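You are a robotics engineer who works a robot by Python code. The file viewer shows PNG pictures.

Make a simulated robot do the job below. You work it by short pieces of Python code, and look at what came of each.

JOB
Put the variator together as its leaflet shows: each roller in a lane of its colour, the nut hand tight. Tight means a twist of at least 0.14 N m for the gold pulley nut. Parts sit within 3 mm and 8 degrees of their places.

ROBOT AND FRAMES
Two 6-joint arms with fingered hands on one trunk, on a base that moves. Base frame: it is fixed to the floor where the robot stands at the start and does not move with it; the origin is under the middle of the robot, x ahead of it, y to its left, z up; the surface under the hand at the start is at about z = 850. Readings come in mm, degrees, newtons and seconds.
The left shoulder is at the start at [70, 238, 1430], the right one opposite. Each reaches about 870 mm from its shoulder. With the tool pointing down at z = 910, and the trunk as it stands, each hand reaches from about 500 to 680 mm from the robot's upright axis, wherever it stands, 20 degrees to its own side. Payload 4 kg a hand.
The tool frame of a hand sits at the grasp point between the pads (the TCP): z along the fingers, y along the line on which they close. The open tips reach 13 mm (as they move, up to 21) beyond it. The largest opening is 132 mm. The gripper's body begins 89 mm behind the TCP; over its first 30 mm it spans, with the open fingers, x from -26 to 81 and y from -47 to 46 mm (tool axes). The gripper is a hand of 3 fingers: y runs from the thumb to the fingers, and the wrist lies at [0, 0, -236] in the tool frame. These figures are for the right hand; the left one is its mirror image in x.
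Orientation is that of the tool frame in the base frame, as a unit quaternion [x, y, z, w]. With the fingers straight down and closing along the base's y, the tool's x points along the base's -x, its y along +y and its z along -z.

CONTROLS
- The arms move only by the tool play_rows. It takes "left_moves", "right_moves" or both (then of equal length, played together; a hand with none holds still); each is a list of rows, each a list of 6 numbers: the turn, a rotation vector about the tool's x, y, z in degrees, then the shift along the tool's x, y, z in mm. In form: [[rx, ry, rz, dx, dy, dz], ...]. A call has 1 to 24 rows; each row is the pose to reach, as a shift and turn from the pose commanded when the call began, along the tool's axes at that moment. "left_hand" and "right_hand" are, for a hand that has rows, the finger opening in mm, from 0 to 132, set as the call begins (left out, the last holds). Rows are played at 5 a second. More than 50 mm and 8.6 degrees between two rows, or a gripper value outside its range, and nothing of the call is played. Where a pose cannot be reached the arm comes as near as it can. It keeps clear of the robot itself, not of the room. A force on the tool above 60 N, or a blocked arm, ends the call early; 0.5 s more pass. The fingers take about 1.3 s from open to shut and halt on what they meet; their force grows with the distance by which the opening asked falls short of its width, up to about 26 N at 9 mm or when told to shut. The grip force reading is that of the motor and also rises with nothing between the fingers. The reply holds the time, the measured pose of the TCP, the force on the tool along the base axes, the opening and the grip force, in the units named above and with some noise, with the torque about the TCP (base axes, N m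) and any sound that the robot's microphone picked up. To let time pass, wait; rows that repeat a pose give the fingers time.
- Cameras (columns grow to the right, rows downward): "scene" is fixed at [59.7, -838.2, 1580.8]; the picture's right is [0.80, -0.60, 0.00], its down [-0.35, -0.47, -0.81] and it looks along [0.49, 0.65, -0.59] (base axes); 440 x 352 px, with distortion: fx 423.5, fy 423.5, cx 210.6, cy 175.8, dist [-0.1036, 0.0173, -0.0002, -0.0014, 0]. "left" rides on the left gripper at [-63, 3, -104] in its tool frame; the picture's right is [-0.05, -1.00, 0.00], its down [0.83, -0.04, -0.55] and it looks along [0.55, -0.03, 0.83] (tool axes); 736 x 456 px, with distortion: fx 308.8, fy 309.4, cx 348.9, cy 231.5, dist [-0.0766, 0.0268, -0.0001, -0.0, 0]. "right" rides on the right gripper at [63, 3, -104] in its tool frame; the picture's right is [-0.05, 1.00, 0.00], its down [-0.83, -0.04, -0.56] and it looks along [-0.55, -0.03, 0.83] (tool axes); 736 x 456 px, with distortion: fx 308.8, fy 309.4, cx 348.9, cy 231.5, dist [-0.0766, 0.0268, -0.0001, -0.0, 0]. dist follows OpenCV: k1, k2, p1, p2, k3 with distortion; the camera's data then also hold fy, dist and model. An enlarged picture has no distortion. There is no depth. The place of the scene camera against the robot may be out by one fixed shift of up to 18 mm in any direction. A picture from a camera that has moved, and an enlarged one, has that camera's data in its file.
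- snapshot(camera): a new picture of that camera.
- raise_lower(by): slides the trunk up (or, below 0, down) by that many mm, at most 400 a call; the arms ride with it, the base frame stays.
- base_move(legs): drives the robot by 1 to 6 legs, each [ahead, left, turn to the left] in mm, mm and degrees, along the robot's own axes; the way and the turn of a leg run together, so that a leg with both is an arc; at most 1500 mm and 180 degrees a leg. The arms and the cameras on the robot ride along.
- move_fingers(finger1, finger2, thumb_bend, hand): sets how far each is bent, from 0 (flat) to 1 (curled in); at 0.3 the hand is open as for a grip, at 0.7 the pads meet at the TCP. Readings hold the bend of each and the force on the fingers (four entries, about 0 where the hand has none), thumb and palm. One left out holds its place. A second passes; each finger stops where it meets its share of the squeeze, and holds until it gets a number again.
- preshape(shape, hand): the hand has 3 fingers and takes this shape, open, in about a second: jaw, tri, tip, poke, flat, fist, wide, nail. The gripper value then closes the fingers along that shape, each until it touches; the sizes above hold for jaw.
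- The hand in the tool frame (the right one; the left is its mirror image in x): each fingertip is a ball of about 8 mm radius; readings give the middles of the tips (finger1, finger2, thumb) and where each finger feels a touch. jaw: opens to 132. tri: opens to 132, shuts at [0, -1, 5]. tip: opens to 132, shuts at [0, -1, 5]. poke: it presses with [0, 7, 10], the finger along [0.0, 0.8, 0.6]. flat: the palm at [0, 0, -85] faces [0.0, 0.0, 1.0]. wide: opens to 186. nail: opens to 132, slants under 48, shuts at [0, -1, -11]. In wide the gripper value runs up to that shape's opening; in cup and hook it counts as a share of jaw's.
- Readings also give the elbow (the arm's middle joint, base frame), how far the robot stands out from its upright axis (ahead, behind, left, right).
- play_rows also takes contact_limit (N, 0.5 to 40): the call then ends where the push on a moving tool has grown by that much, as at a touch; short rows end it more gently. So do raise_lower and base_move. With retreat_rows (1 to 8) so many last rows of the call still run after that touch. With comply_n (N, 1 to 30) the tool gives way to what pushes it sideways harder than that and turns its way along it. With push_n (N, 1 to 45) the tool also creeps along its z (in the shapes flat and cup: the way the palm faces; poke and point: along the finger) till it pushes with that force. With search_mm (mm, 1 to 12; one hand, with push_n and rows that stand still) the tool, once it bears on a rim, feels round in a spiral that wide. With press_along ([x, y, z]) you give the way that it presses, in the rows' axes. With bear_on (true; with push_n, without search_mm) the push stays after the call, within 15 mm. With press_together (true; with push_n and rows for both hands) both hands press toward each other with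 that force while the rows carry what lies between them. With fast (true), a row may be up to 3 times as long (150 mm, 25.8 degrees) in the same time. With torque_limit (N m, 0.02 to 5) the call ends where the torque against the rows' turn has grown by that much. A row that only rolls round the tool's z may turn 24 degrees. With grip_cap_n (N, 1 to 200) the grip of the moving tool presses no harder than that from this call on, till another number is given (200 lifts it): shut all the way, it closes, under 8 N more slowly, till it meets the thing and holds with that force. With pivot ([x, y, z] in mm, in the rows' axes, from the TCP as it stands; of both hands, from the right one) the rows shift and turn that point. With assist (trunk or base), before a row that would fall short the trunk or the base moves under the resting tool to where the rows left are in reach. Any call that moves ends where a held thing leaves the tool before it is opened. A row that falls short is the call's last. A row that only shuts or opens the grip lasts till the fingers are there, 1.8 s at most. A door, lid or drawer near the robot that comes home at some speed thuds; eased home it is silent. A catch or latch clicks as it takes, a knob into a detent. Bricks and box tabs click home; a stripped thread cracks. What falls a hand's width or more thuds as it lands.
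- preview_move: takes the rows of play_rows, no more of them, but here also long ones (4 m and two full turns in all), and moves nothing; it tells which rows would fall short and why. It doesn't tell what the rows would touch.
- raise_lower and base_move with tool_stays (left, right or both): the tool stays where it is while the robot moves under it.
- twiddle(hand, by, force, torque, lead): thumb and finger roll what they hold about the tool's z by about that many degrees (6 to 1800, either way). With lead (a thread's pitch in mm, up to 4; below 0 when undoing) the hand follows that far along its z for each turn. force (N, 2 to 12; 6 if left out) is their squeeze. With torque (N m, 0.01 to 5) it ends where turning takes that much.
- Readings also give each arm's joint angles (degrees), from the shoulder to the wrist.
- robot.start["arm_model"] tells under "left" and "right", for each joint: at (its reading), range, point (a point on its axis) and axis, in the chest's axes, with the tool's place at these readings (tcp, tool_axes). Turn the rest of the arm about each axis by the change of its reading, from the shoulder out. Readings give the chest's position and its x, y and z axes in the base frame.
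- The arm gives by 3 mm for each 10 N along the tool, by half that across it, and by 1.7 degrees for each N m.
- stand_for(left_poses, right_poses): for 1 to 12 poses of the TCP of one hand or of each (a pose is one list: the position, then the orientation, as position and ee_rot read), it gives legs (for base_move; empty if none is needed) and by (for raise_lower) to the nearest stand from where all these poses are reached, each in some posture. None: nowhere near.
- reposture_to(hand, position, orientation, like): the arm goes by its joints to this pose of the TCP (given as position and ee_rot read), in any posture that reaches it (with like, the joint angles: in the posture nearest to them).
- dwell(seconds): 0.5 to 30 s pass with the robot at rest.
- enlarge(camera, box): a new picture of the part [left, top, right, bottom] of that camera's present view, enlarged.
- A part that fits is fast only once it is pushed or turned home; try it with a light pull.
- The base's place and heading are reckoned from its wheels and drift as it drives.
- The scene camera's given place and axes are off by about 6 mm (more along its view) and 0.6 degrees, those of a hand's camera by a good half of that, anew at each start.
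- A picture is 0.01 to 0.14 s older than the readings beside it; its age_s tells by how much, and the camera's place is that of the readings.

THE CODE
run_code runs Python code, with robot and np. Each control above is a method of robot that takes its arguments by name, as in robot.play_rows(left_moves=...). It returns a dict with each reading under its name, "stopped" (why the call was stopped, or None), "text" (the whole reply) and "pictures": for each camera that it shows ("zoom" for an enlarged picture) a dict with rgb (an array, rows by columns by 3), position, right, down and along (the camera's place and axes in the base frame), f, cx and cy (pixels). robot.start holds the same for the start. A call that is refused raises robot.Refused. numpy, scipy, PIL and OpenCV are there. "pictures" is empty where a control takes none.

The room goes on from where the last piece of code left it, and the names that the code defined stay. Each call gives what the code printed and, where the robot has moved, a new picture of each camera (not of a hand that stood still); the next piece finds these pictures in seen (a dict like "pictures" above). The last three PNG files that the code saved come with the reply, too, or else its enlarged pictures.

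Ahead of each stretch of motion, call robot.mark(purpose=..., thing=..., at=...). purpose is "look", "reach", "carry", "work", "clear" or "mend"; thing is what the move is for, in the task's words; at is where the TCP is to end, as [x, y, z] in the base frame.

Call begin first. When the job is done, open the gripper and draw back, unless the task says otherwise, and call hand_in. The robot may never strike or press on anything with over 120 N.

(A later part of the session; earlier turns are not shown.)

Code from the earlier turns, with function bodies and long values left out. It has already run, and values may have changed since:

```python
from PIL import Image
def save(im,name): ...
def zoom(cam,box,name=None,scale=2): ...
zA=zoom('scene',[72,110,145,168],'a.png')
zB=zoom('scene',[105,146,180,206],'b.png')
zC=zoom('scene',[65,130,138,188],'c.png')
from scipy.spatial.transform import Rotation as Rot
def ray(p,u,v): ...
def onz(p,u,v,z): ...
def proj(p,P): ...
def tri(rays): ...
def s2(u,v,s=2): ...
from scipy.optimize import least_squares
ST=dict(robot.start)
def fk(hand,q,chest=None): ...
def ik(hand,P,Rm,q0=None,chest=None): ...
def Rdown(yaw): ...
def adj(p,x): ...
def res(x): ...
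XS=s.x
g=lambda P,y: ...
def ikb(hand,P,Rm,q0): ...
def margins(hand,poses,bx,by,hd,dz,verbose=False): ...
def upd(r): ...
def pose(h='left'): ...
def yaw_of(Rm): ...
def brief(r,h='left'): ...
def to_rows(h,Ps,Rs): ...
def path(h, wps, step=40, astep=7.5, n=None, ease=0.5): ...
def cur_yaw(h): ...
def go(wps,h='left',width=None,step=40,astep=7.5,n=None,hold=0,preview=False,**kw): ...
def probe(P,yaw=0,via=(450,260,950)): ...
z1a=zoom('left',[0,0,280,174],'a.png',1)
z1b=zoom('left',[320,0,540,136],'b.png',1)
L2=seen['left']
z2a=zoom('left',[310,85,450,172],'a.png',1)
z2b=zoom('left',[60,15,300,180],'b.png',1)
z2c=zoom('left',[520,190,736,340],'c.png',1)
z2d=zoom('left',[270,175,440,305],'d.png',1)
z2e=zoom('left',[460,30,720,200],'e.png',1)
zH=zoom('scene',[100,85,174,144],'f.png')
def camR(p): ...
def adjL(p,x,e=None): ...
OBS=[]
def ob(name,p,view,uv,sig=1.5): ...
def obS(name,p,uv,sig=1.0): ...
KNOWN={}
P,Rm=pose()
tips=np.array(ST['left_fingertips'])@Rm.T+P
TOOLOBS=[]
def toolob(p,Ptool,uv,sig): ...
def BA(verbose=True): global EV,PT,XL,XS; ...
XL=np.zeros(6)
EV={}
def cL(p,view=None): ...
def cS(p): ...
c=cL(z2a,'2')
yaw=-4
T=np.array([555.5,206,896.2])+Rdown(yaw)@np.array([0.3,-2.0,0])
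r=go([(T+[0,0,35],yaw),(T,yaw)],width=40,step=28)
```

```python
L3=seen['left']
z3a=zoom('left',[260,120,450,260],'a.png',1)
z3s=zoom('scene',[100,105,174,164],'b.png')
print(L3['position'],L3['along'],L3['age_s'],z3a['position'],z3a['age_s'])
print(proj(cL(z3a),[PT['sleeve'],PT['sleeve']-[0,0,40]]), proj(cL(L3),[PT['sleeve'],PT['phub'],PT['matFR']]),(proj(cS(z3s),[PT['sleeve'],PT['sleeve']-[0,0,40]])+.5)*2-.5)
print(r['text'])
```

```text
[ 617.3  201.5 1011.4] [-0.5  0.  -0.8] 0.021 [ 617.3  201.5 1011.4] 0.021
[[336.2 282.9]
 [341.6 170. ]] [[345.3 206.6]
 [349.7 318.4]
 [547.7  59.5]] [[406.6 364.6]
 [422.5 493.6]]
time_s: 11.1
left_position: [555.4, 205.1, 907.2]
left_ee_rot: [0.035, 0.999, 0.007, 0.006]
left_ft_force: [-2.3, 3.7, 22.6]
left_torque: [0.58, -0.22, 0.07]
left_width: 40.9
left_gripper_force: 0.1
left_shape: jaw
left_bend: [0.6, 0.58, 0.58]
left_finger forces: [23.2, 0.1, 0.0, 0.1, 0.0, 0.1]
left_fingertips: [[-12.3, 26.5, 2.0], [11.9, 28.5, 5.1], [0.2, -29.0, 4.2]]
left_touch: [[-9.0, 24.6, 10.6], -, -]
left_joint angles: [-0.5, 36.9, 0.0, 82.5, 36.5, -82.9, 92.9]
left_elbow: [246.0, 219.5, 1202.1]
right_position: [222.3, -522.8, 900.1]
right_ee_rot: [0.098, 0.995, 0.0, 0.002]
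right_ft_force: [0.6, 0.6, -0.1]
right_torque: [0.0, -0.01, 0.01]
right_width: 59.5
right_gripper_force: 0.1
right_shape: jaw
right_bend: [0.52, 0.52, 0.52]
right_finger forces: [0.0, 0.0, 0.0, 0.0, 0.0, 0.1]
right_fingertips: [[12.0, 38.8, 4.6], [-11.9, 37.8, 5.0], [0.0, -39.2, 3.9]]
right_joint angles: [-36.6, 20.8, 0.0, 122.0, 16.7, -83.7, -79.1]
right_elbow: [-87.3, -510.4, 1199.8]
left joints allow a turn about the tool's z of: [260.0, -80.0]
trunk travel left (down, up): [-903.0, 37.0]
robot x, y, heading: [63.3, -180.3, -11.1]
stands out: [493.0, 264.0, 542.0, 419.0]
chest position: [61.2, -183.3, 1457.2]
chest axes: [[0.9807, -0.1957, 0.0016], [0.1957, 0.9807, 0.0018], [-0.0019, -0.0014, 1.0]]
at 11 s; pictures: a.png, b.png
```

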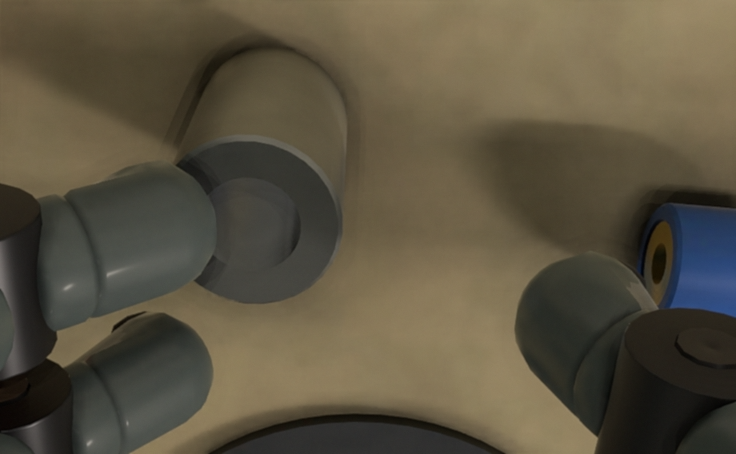

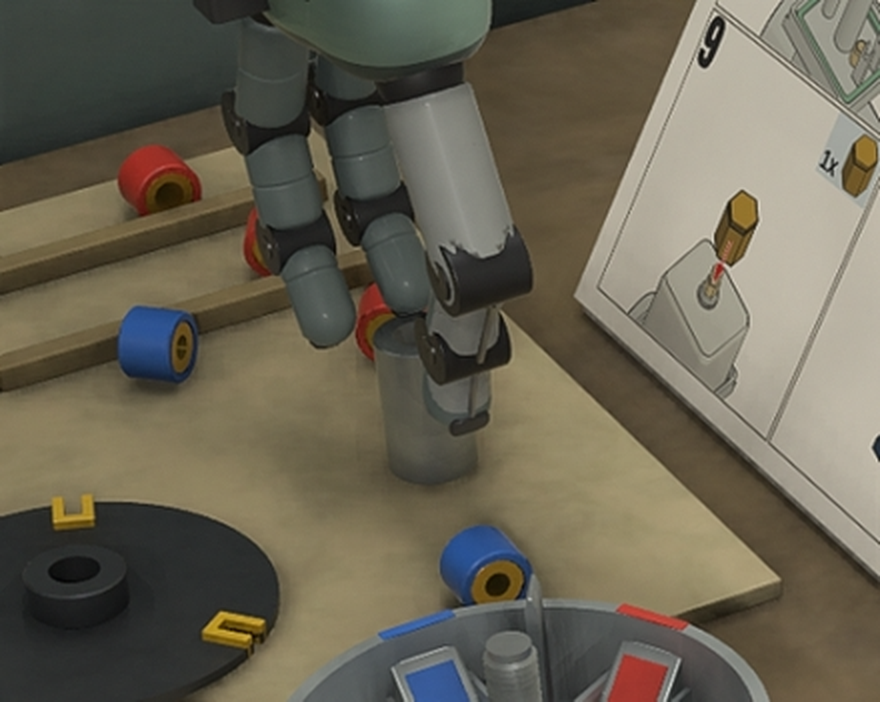

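```python
c=cL(z3a); Sv=onz(c,252,219,896); print(Sv, onz(c,342,222,896), onz(c,250,136,896),onz(c,255,303,896))
START={}
def pose(h='left'):
    if h in START: return START[h]
    return np.array(ST[h+'_position'],float),Rot.from_quat(ST[h+'_ee_rot']).as_matrix()
def upd(r):
    START.clear()
    for k in [k for k in ST if k.endswith('_touch')]: ST.pop(k)
    for k,v in r.items():
        if k not in ('pictures','text'): ST[k]=v
    return r
START['left']=(T.copy(),Rdown(-4))
T2=np.array([Sv[0],Sv[1],918])+Rdown(-4)@np.array([0.3,-2.0,0])
robot.mark(purpose="mend",thing="sleeve",at=T2.tolist())
r=go([(T+[0,0,19],-4),(T2,-4)],width=46,step=12)
def snap(cam='left'): return robot.snapshot(camera=cam)['pictures'][cam]
L4=snap(); z4a=zoom('left',[260,120,450,260],'a.png',1); z4s=zoom('scene',[100,105,174,164],'b.png')
```

```text
[565.  216.7 896. ] [564.5 205.  896. ] [576.2 216.1 896. ] [552.5 217.1 896. ]
t 12.3 stop None P [563.7 215.5 917.3] yaw -3.8 z [-0.002, -0.006, -1.0] F [-0.1, -0.4, -0.5] T [0.01, 0.02, 0.01] w 46.2 gf 0.2 q [0.9, 39.1, 0.0, 81.4, 39.8, -84.3, 92.0]
  > left joints allow a turn about the tool's z of: [260.0, -80.0]
at 12 s; pictures: scene, left, a.png, b.png
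```

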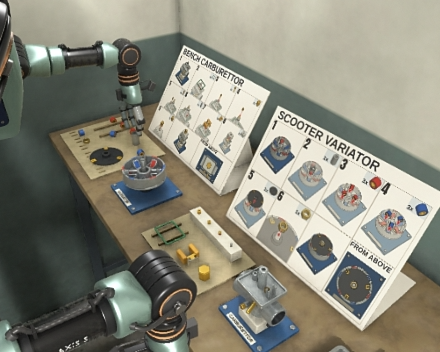

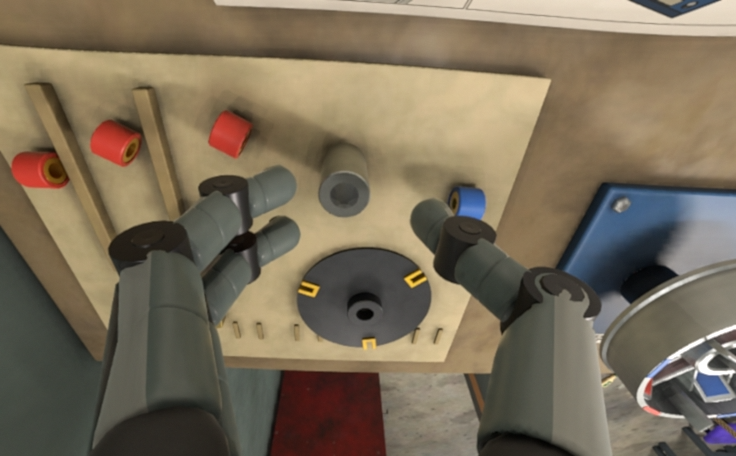

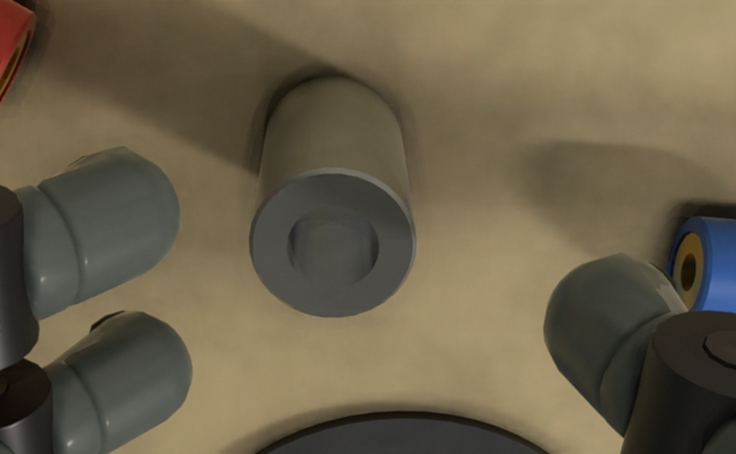

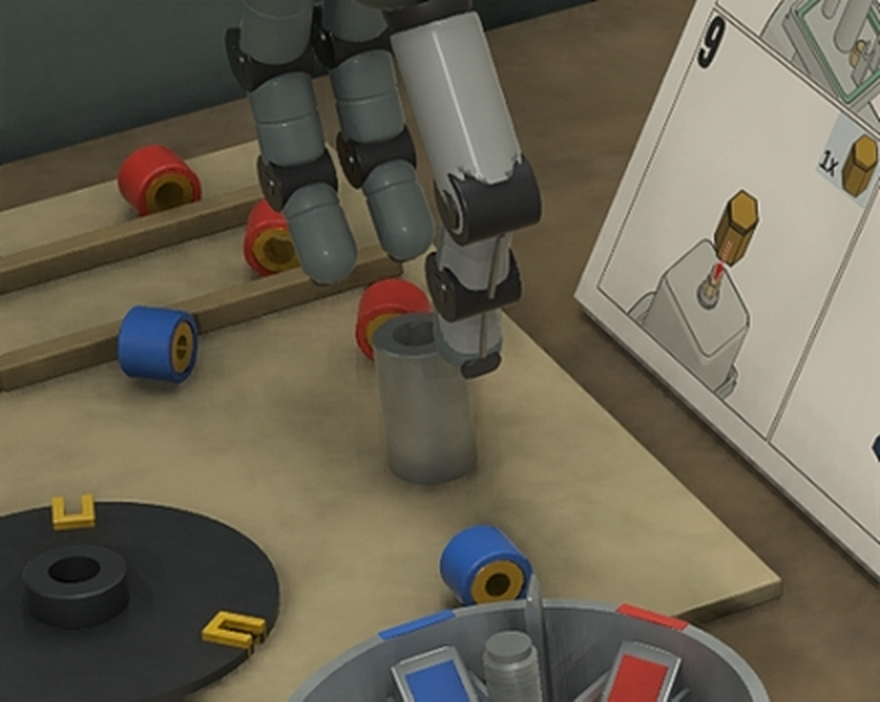

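```python
c=cL(z4a); Sv=onz(c,332.5,245,896); print(Sv, tri([ray(c,332.5,245),ray(cS(z4s),*s2(419,335))]))
P,Rm=pose(); tips=np.array(ST['left_fingertips'])@Rm.T+P; print(proj(c,tips), [8*c['f']/((t-c['position'])@c['along']) for t in tips])
T=np.array([Sv[0],Sv[1],896.2])+Rdown(-4)@np.array([0.3,-2.0,0])
robot.mark(purpose="reach",thing="sleeve",at=T.tolist())
r=go([(T,-4)],step=8,contact_limit=4)
def grip(w,h='left',n=1,**kw):
    a={h+'_moves':[[0]*6]*n,h+'_hand':float(w)}; a.update(kw)
    r=upd(robot.play_rows(**a)); brief(r,h); print(ST[h+'_fingertips'],ST[h+'_finger forces'],ST.get(h+'_touch')); return r
if r['stopped'] is None:
    r=grip(0,grip_cap_n=14)
z5a=zoom('left',[260,120,450,260],'a.png',1); z5s=zoom('scene',[100,105,174,164],'b.png')
```

```text
[564.6 216.9 896. ] (array([565.1, 216.8, 896.6]), [0.14364216553475417, 0.14364216553492543])
[[102.6 211. ]
 [114.4 374.6]
 [589.  325.2]] [np.float64(65.06124094959196), np.float64(59.105443323965616), np.float64(61.23832068420918)]
t 13.6 stop None P [564.1 215.2 898. ] yaw -3.8 z [0.002, -0.002, -1.0] F [-0.1, 0.9, 0.9] T [-0.01, -0.01, 0.0] w 46.2 gf 0.1 q [1.5, 36.7, 0.0, 78.2, 37.2, -81.9, 90.4]
  > left joints allow a turn about the tool's z of: [260.0, -80.0]
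t 15.3 stop None P [563.9 215.6 897.7] yaw -3.8 z [0.002, -0.002, -1.0] F [0.9, 0.0, 0.0] T [-0.01, -0.04, 0.0] w 14.3 gf 9.9 q [1.5, 36.7, 0.0, 78.2, 37.1, -81.9, 90.4]
  > left joints allow a turn about the tool's z of: [260.0, -80.0]
[[-11.8, 15.3, 5.2], [12.7, 15.9, 4.3], [-0.1, -14.6, 4.7]] [5.6, 4.4, 0.0, 0.1, 9.6, 0.0] [[-8.5, 10.0, 5.8], [8.4, 10.9, 4.6], [0.1, -9.7, 4.6]]
at 15 s; pictures: scene, left, a.png, b.png
```

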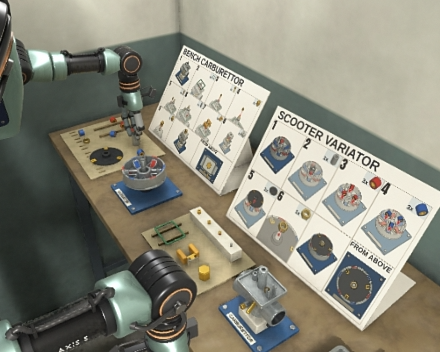

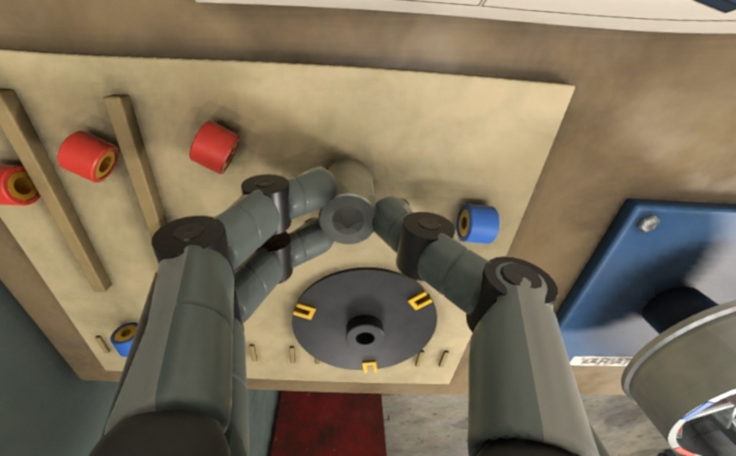

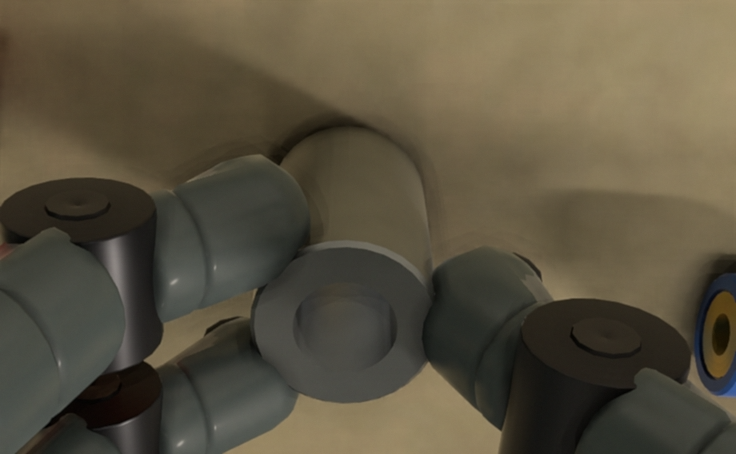

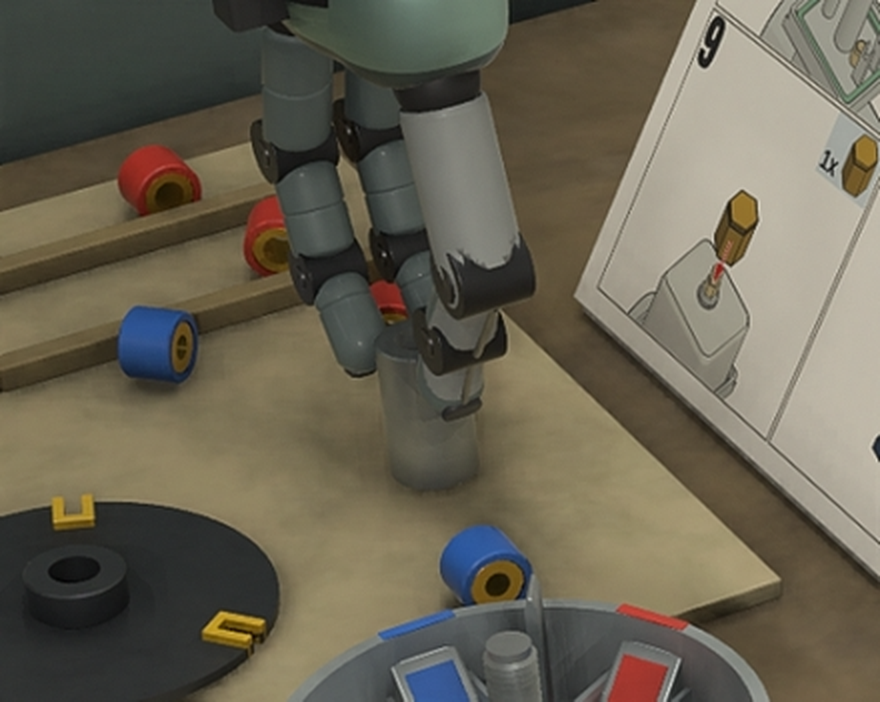

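```python
from PIL import ImageDraw
def draw(p,cam,curves,name,scale=2,col=(0,255,0)):
    im=Image.fromarray(p['rgb']).resize((p['rgb'].shape[1]*scale,p['rgb'].shape[0]*scale),Image.LANCZOS); d=ImageDraw.Draw(im)
    for C in curves:
        uv=(proj(cam,C)+.5)*scale-.5
        if len(uv)==1: u,v=uv[0]; d.line([u-5,v,u+5,v],fill=col); d.line([u,v-5,u,v+5],fill=col)
        else: d.line([tuple(x) for x in uv],fill=col,width=1)
    im.save(name)
def circ(C,r,ax=(0,0,1),n=72):
    ax=np.array(ax,float);ax/=np.linalg.norm(ax); a=np.cross(ax,[1,0,0] if abs(ax[0])<.9 else [0,1,0]);a/=np.linalg.norm(a);b=np.cross(ax,a)
    t=np.linspace(0,2*np.pi,n+1)[:,None]; return np.array(C,float)+r*(np.cos(t)*a+np.sin(t)*b)
def balls(cam,r=8):
    P,Rm=pose(); return [circ(t,r,t-cam['position']) for t in np.array(ST['left_fingertips'])@Rm.T+P]
P,Rm=pose(); c=cL(z5a); top=Rm@[0,2.15,1.4]+P
print(top,proj(c,top),onz(c,342,325,896.3))
draw(z5a,c,balls(c)+[circ(top,11.85),circ(top-[0,0,40],11.85)],'a.png')
c=cS(z5s); draw(z5s,c,balls(c)+[circ(top,11.85),circ(top-[0,0,40],11.85)],'b.png')
```

```text
[564.  217.7 896.3] [[328.5 320.2]] [563.3 216.1 896.3]
at 15 s; pictures: a.png, b.png
```

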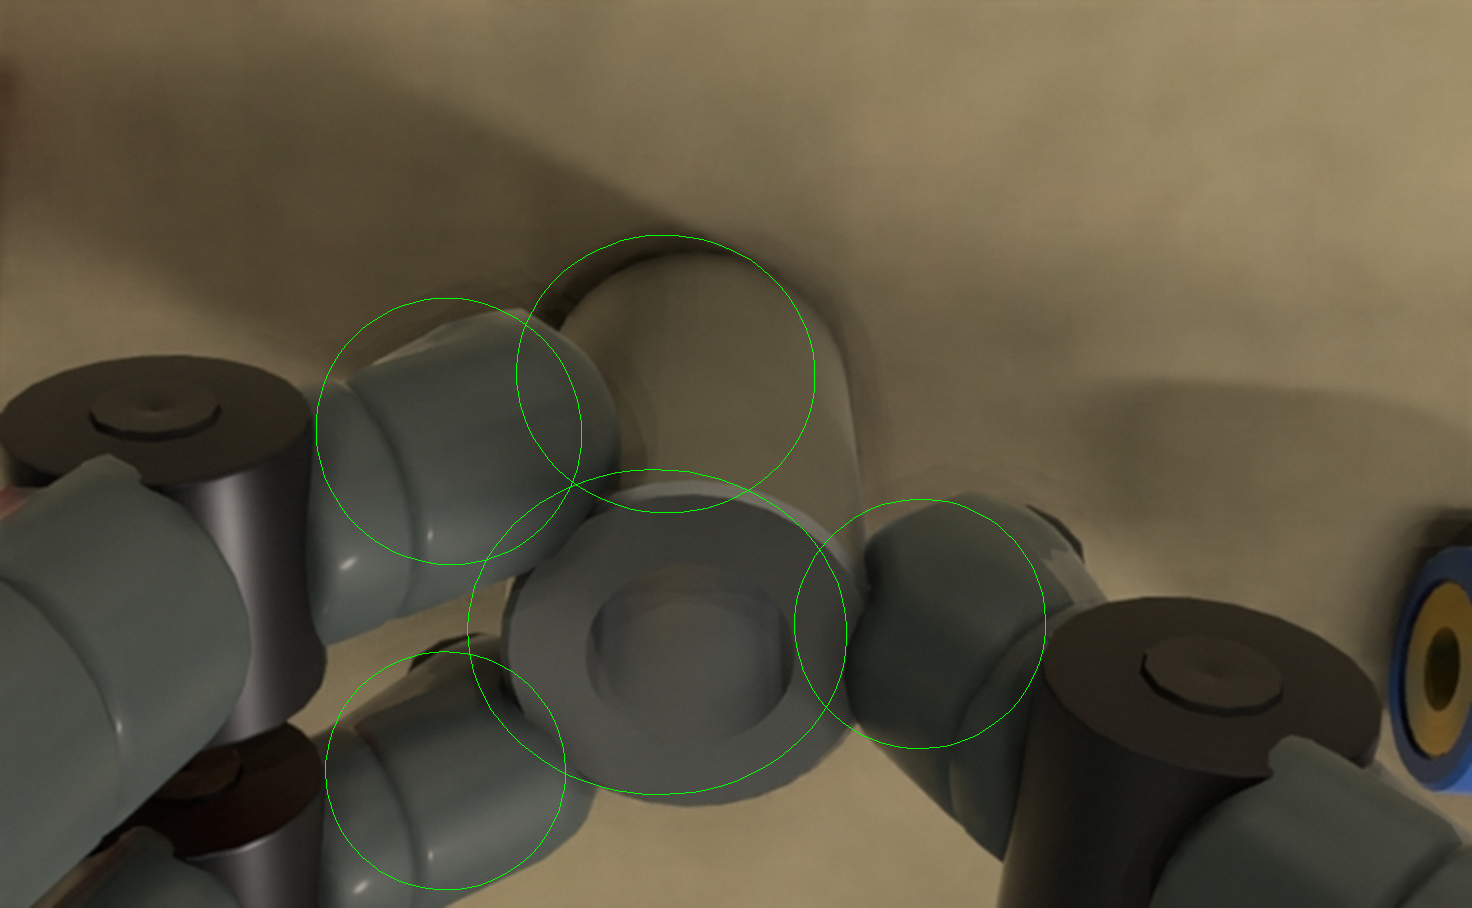

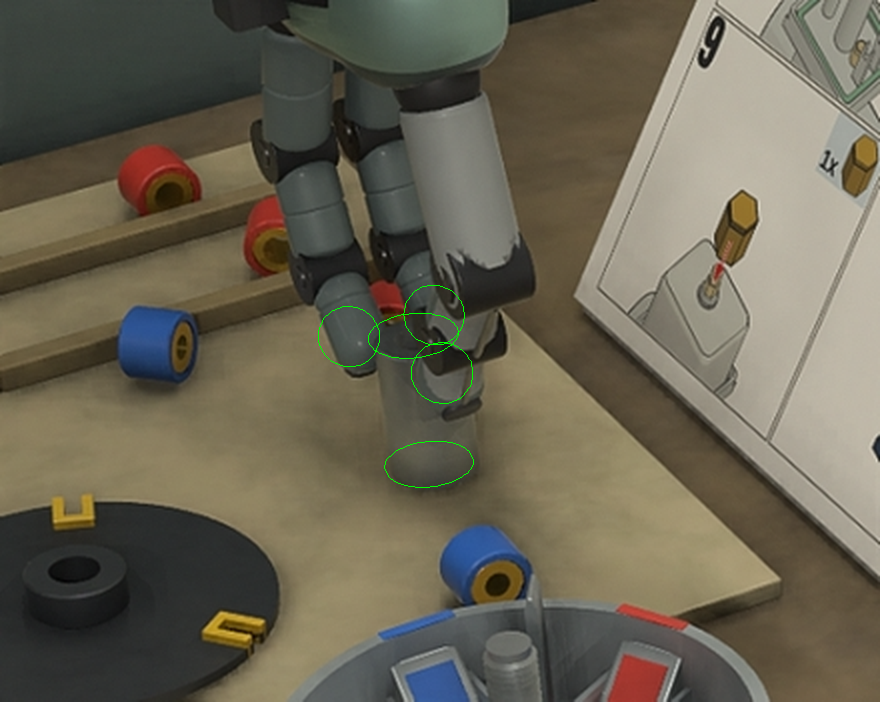

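```python
toolob(z5a,[0,2.15,1.4],(342,324),2)
P,Rm=pose(); KNOWN['sl5b']=Rm@[0,2.15,41.7]+P
TOOLOBS.append((z4a,np.array([563.7,215.5,917.3])+Rot.from_quat([0.033,0.999,-0.003,-0.001]).as_matrix()@[0,0,0],np.array([0,0.]),1)); TOOLOBS.pop()
KNOWN.pop('sl5b')
ob('sl4',z4a,'4',(332.5,245));obS('sl4',z4s,(419,335))
KNOWN['sl5']=Rm@[0,2.15,41.7]+P; obS('sl5',z5s,(435,468),2)
BA()
VC=np.array([*(PT['shaft'][:2]+PT['hub'][:2])/2,0])
yaw=-4; T=VC+[0,0,PT['shaft'][2]+41.7+5]-Rdown(yaw)@[0,2.15,0]; print(T)
wp=[(P+[-1,-2,40],yaw),((530,120,990),yaw),((487,30,T[2]+1),yaw),(T,yaw)]
print(np.array(go(wp,preview=True,step=35)))
```

```text
XS [3.86, -1.74, -19.8, 0.13, 0.14, -0.21] XL [-1.84, -0.7, -2.11, 0.07, -0.11, -0.05]
bar1 [613.  375.  863.7] [('2', [0.1, -0.1]), ('S', [-0.7, -0.3])]
bar2 [609.4 323.1 863. ] [('2', [0.2, -0.3]), ('S', [-1.7, -0.3])]
boltFR [531.7 -71.1 862.5] [('2', [0.3, -0.4]), ('S', [-0.4, 0.1])]
boltNL [409.9  57.7 862.8] [('1', [-0.0, 0.1]), ('S', [0.1, -0.0])]
gA [418.7 208.6 864.2] [('1', [-0.5, -0.4]), ('2', [0.6, -0.1]), ('S', [-0.7, 0.2])]
gB [419.4 198.5 863.9] [('1', [-0.4, 0.4]), ('2', [0.2, -0.1]), ('S', [0.2, 0.1])]
hub [471.   -6.4 922. ] [('2', [-0.4, 0.5]), ('S', [0.1, 0.0])]
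matFR [609.8 114.9 855.2] [('2', [-0.3, 0.4]), ('S', [0.5, -0.1])]
matNR [370.3 131.3 853.8] [('1', [1.2, 0.2]), ('2', [-0.5, -0.6]), ('S', [-0.1, -0.6])]
phub [456.8 207.7 870.6] [('2', [0.0, -0.0]), ('S', [-0.0, -0.0])]
rA2 [419.4  16.4 930.9] [('1', [0.0, -0.2]), ('S', [-0.5, 0.1])]
shaft [470.5  -6.7 955.5] [('2', [0.2, -0.3]), ('S', [-0.3, -0.0])]
sl4 [565.3 218.5 896.1] [('4', [0.0, -0.1]), ('S', [-0.1, -0.0])]
sleeve [555.6 207.8 895.5] [('2', [-0.1, 0.1]), ('S', [0.3, 0.0])]
st1a [420.7 143.1 857.1] [('1', [-0.3, 0.2]), ('2', [-0.2, 0.6]), ('S', [0.6, 0.3])]
st1b [401.7 144.4 857.6] [('1', [0.2, -0.2]), ('2', [-0.4, 0.4]), ('S', [0.2, 0.1])]
tip2_0 [561.4 237.6 980. ] [('S', [0.7, -0.5])]
tip2_1 [537.9 238.4 979.6] [('S', [0.2, 0.9])]
tip2_2 [549.9 171.5 980.2] [('S', [1.4, 0.0])]
sl5 [564.1 217.7 856. ] [('S', [-1.2, -0.6])]
tool [-0.1  0.1]
{'1': array([ 0. ,  0. ,  0.1,  0. , -0. ,  0. ]), '2': array([ 0. , -0. , -0.1, -0. , -0. ,  0. ]), '4': array([ 0., -0., -0., -0., -0.,  0.])}
[ 470.6   -8.7 1002.2]
10 every row is in reach
left fingertips at the last pose, as now bent (base frame): [[483.0, 4.0, 996.0], [459.0, 7.0, 995.0], [469.0, -25.0, 996.0]]
[[ 563.7  215.3  914.3]
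 [ 561.6  210.1  946.7]
 [ 553.3  185.3  966.7]
 [ 543.4  156.2  979.3]
 [ 532.4  126.2  988.5]
 [ 519.5   96.3  995.3]
 [ 504.8   66.9 1000.4]
 [ 490.3   37.2 1003.1]
 [ 477.     6.7 1003. ]
 [ 470.6   -8.7 1002.2]]
at 15 s; pictures: scene
```

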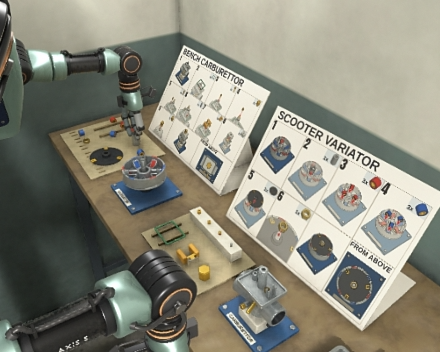

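```python
robot.mark(purpose="carry",thing="sleeve",at=T.tolist())
r=go(wp,step=30)
L6=snap(); z6a=zoom('left',[230,70,470,270],'a.png',1); z6s=zoom('scene',[105,125,179,184],'b.png')
```

```text
t 18.1 stop None P [ 471.7   -9.8 1000.2] yaw -4.2 z [0.004, -0.002, -1.0] F [-0.2, 0.0, -0.6] T [-0.02, 0.01, 0.0] w 14.0 gf 14.0 q [-6.5, 3.1, 0.0, 120.6, 3.4, -113.9, 98.7]
  > left joints allow a turn about the tool's z of: [270.0, -70.0]
at 18 s; pictures: scene, left, a.png, b.png
```

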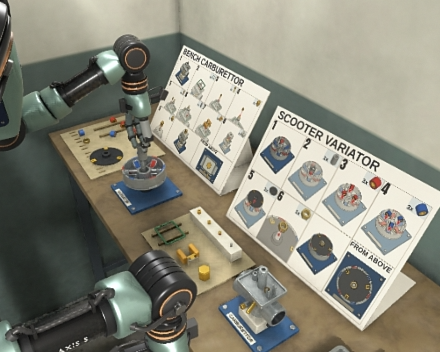

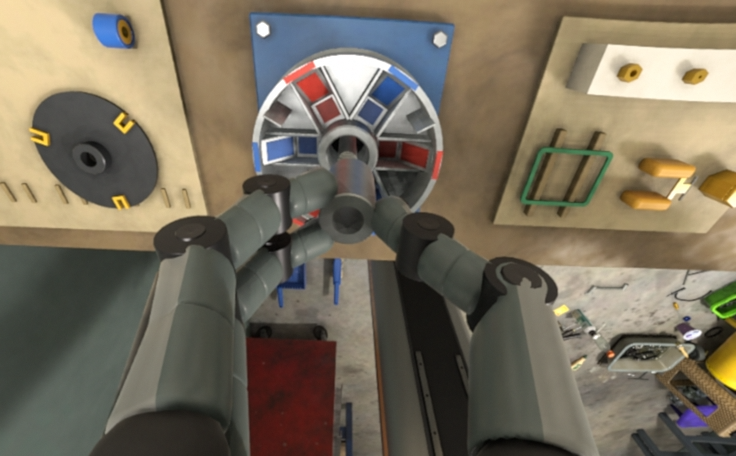

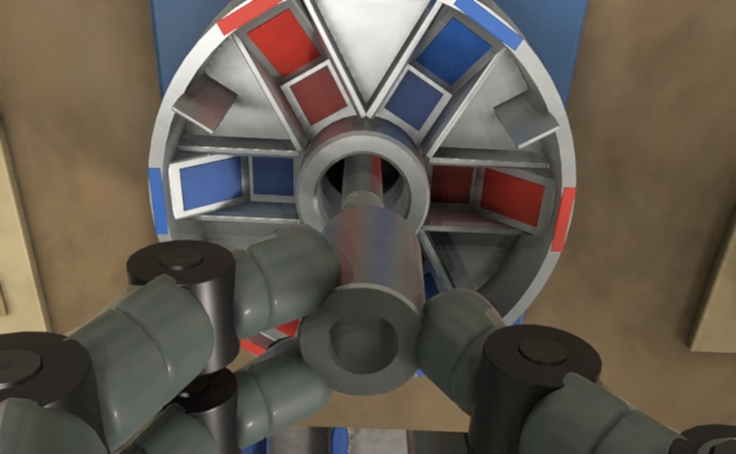

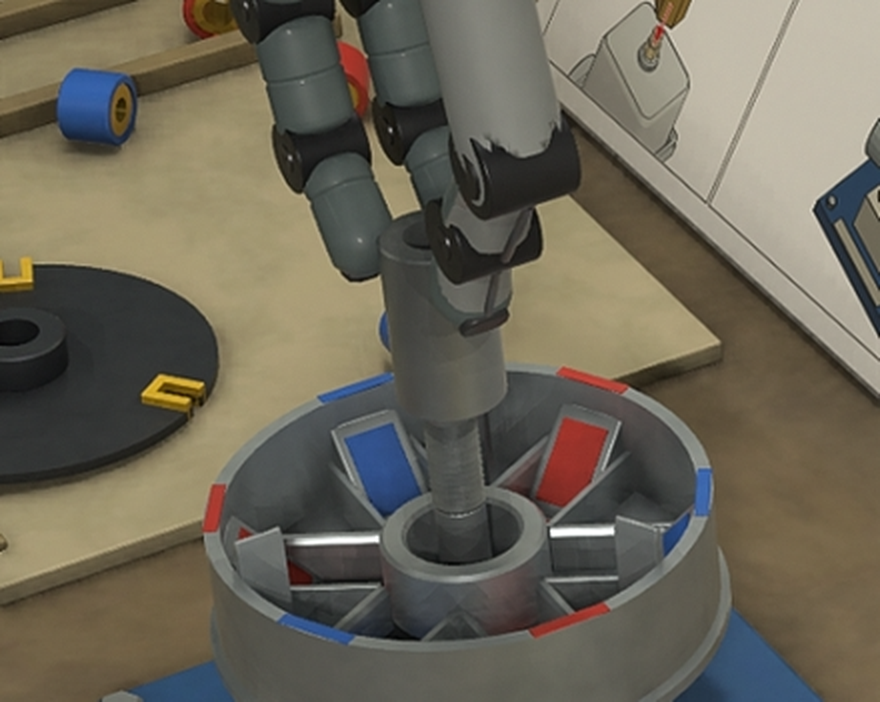

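```python
z6b=zoom('left',[290,110,413,186],None); z6c=zoom('left',[245,40,368,116],None); z6d=zoom('left',[335,50,458,126],None); z6e=zoom('left',[235,110,358,186],None); z6f=zoom('left',[335,110,458,186],None)
z6g=zoom('left',[235,15,465,158],'c.png',2)
P,Rm=pose(); c=cL(z6b); bot=Rm@[0,2.15,41.7]+P; print(bot)
VC[:2]=PT['shaft'][:2]/2+PT['hub'][:2]/2
draw(z6b,c,[circ(bot,11.7),circ(VC+[0,0,922],12.3),circ(VC+[0,0,922],17),circ(VC+[0,0,940],6)],'a.png')
c=cS(z6s); draw(z6s,c,[circ(bot,11.7),circ(VC+[0,0,922],12.3),circ(VC+[0,0,922],17),circ(VC+[0,0,931],56)],'b.png',3)
```

```text
[472.   -7.7 958.5]
at 18 s; pictures: c.png, a.png, b.png
```

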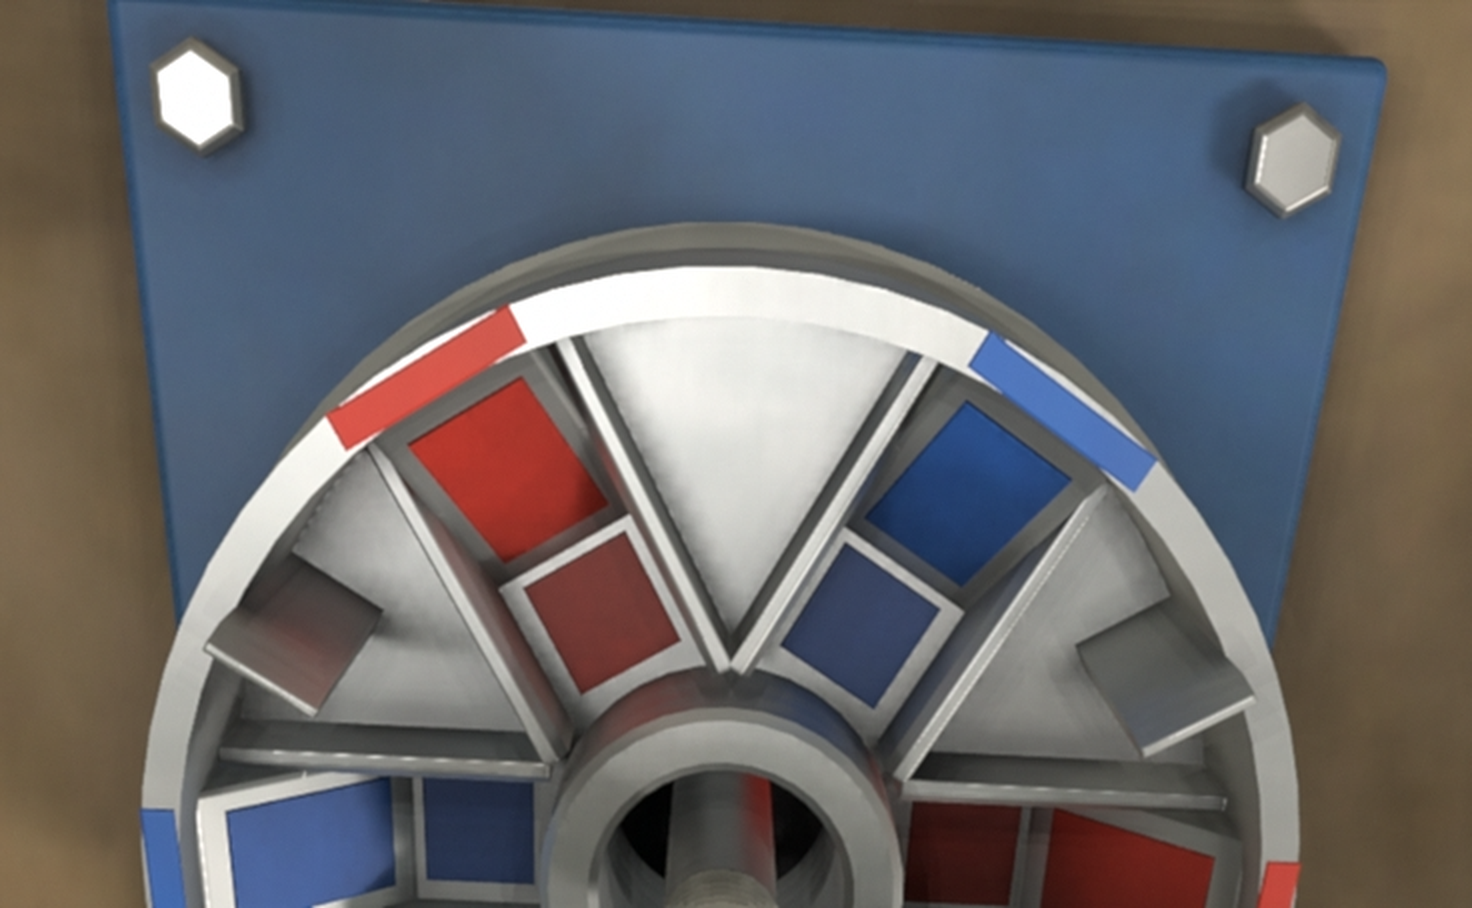

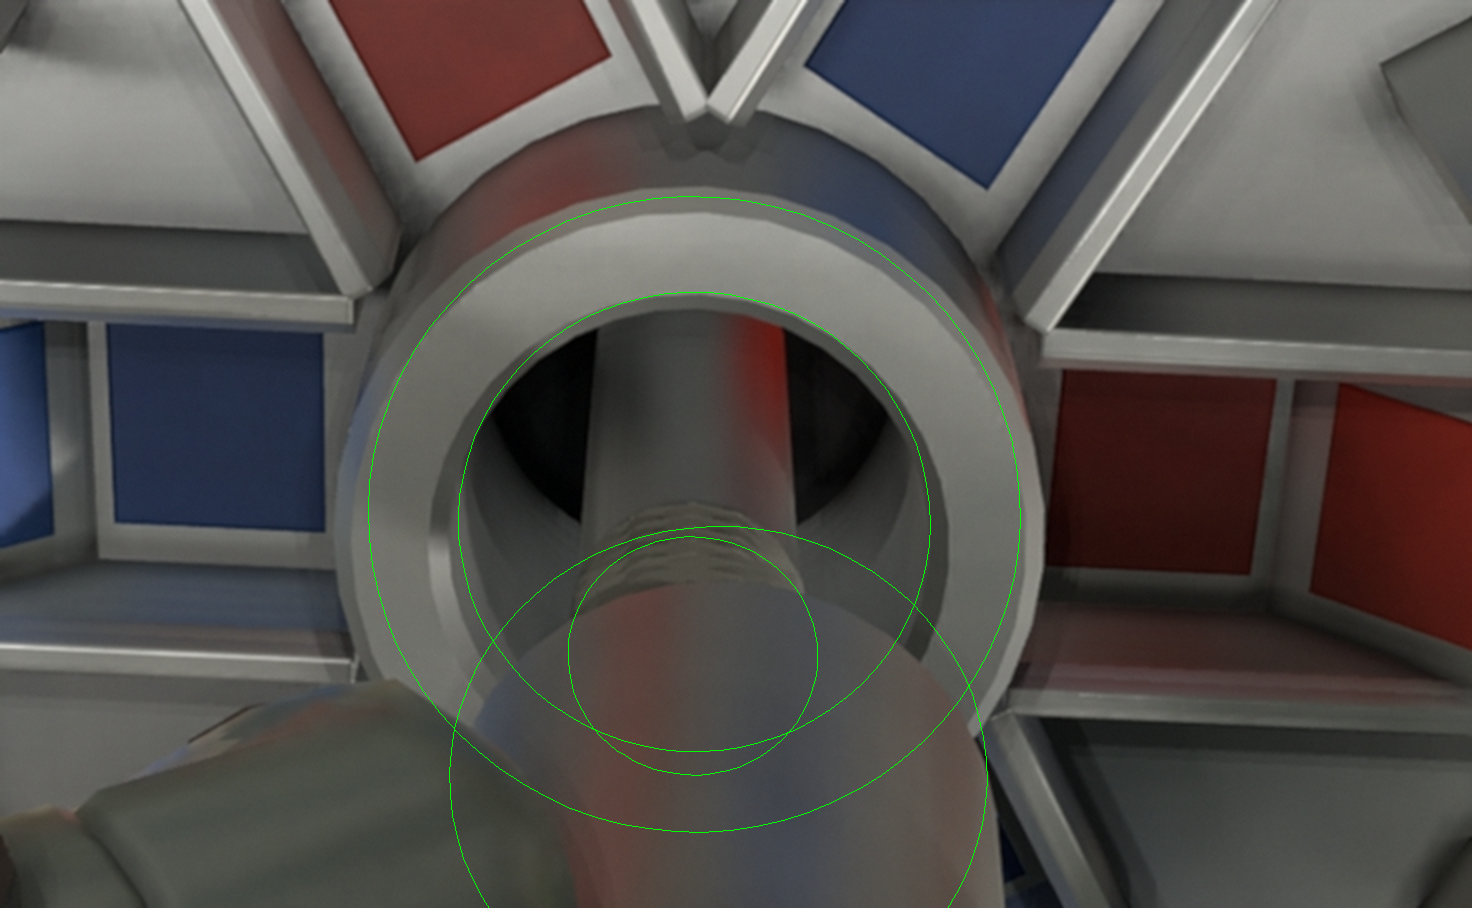

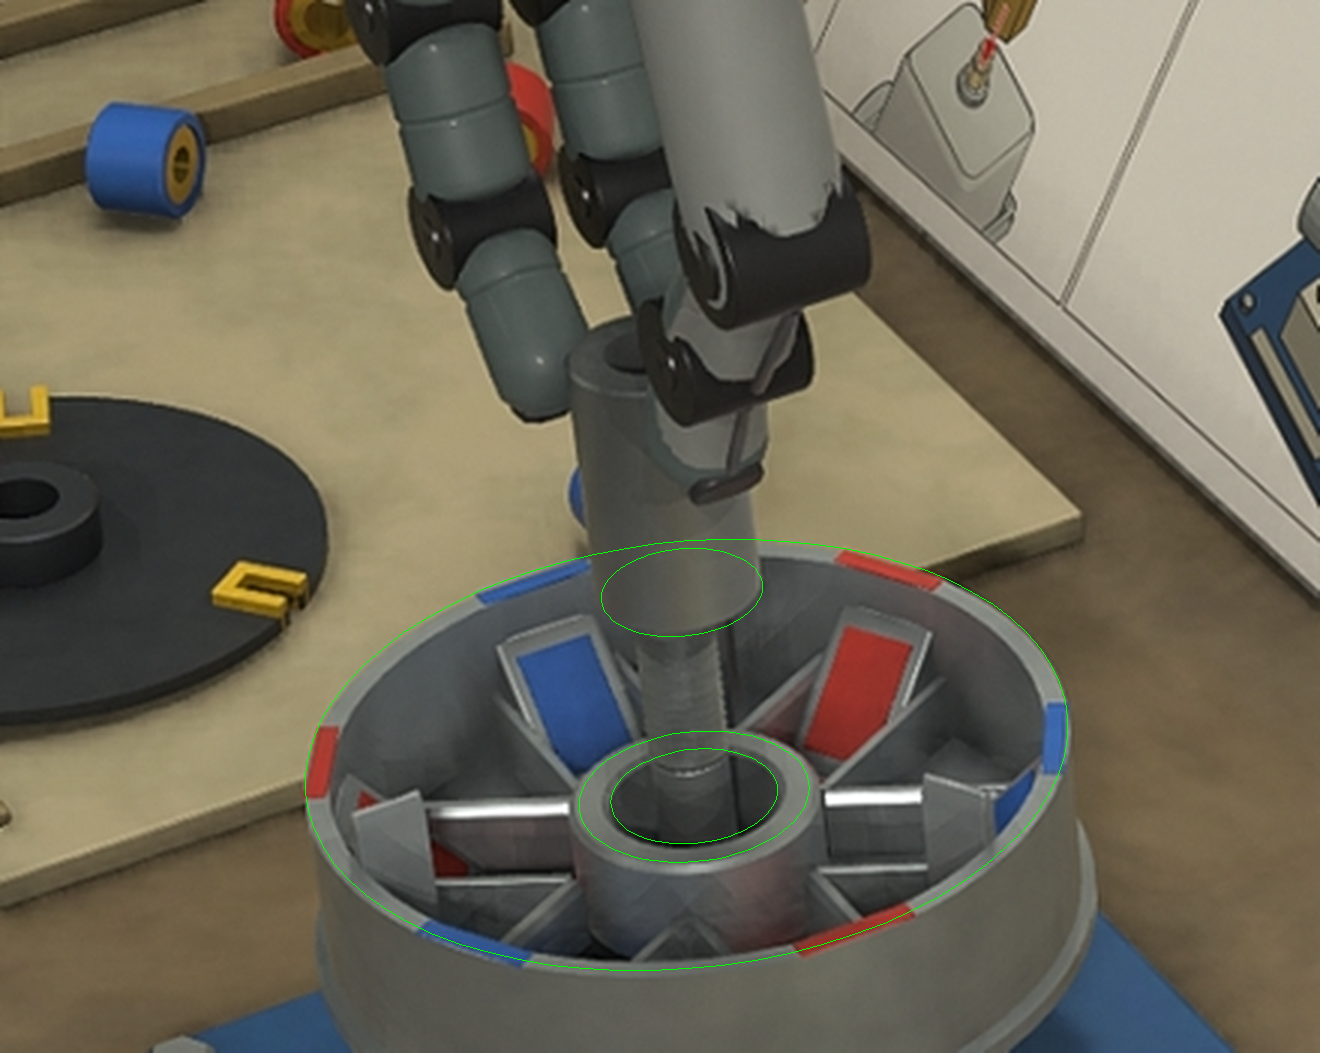

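```python
P,Rm=pose()
T=np.array([P[0]-1.6,P[1]+1.4,937.5])
robot.mark(purpose="carry",thing="sleeve",at=T.tolist())
Ps=[P+[-0.1,2.0,-0.5],P+[-0.1,2.0,-5],P+[-0.4,1.9,-10],P+[-1.0,1.7,-20],P+[-1.5,1.5,-32],np.array([T[0],T[1],955]),np.array([T[0],T[1],943]),T]
def play(Ps,Rs=None,h='left',width=None,**kw):
    if Rs is None: Rs=[pose(h)[1]]*len(Ps)
    a={h+'_moves':to_rows(h,Ps,Rs)}; a.update(kw)
    if width is not None: a[h+'_hand']=float(width)
    r=upd(getattr(robot,'play_rows')(**a)); brief(r,h); return r
r=play(Ps,contact_limit=5)
L7=snap(); z7a=zoom('left',[220,110,480,300],'a.png',1); z7s=zoom('scene',[105,135,179,194],'b.png')
```

```text
t 21.2 stop None P [470.1  -8.7 938.5] yaw -4.2 z [0.004, -0.002, -1.0] F [2.2, -1.7, -0.2] T [-0.04, -0.02, -0.01] w 14.1 gf 13.7 q [-9.5, 2.9, 0.0, 112.0, 3.0, -102.2, 98.1]
  > left joints allow a turn about the tool's z of: [270.0, -70.0]
at 21 s; pictures: scene, left, a.png, b.png
```

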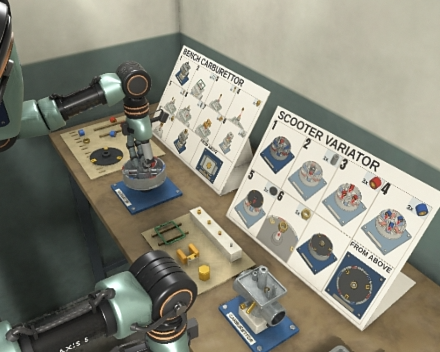

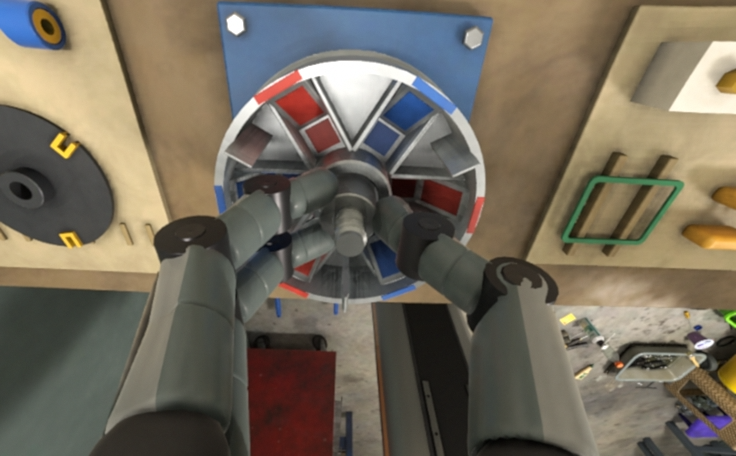

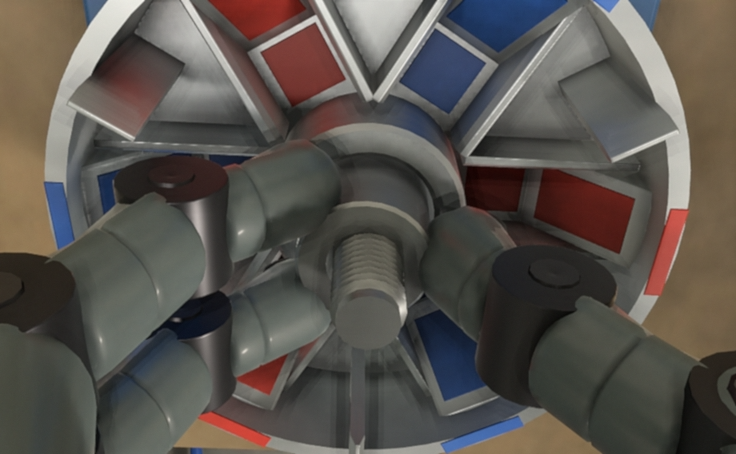

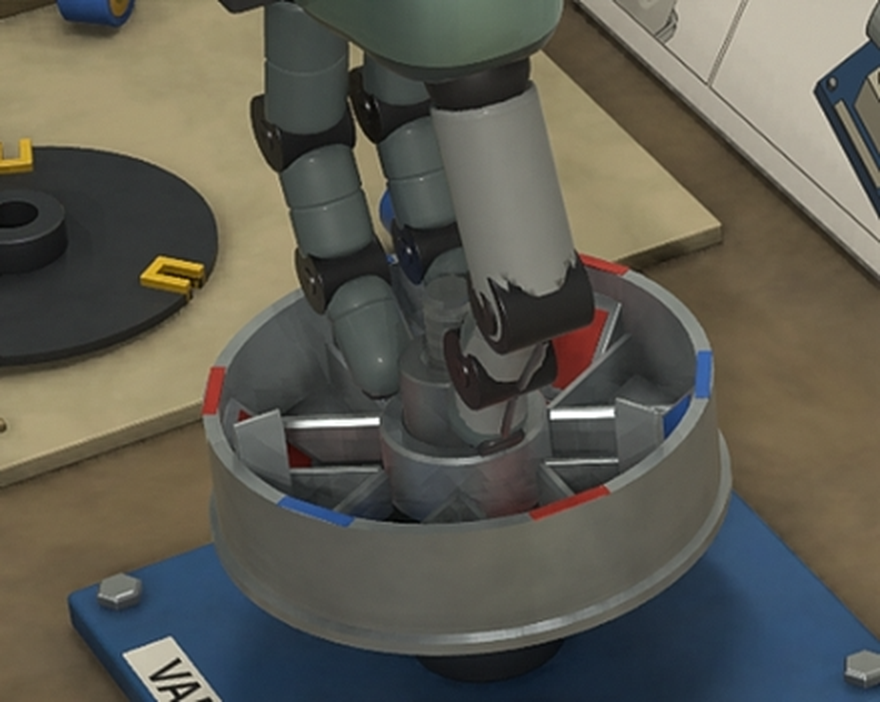

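```python
z7b=zoom('left',[215,50,400,190],None); z7c=zoom('left',[330,50,500,190],None)
robot.mark(purpose="clear",thing="sleeve",at=pose()[0].tolist())
r=grip(28)
L8=snap(); z8a=zoom('left',[220,110,480,300],'a.png',1); z8s=zoom('scene',[105,135,179,194],'b.png')
```

```text
t 22.4 stop None P [468.1  -7.9 938.4] yaw -4.2 z [0.002, -0.002, -1.0] F [-0.5, 0.1, -0.2] T [0.01, -0.04, -0.01] w 26.0 gf 0.0 q [-9.5, 2.9, 0.0, 111.8, 2.9, -102.1, 98.1]
  > left joints allow a turn about the tool's z of: [270.0, -70.0]
[[-12.0, 22.2, 5.8], [12.1, 20.7, 4.9], [-0.4, -23.3, 5.3]] [0.0, 0.0, 0.1, 0.1, 0.0, 0.0] None
at 22 s; pictures: scene, left, a.png, b.png
```

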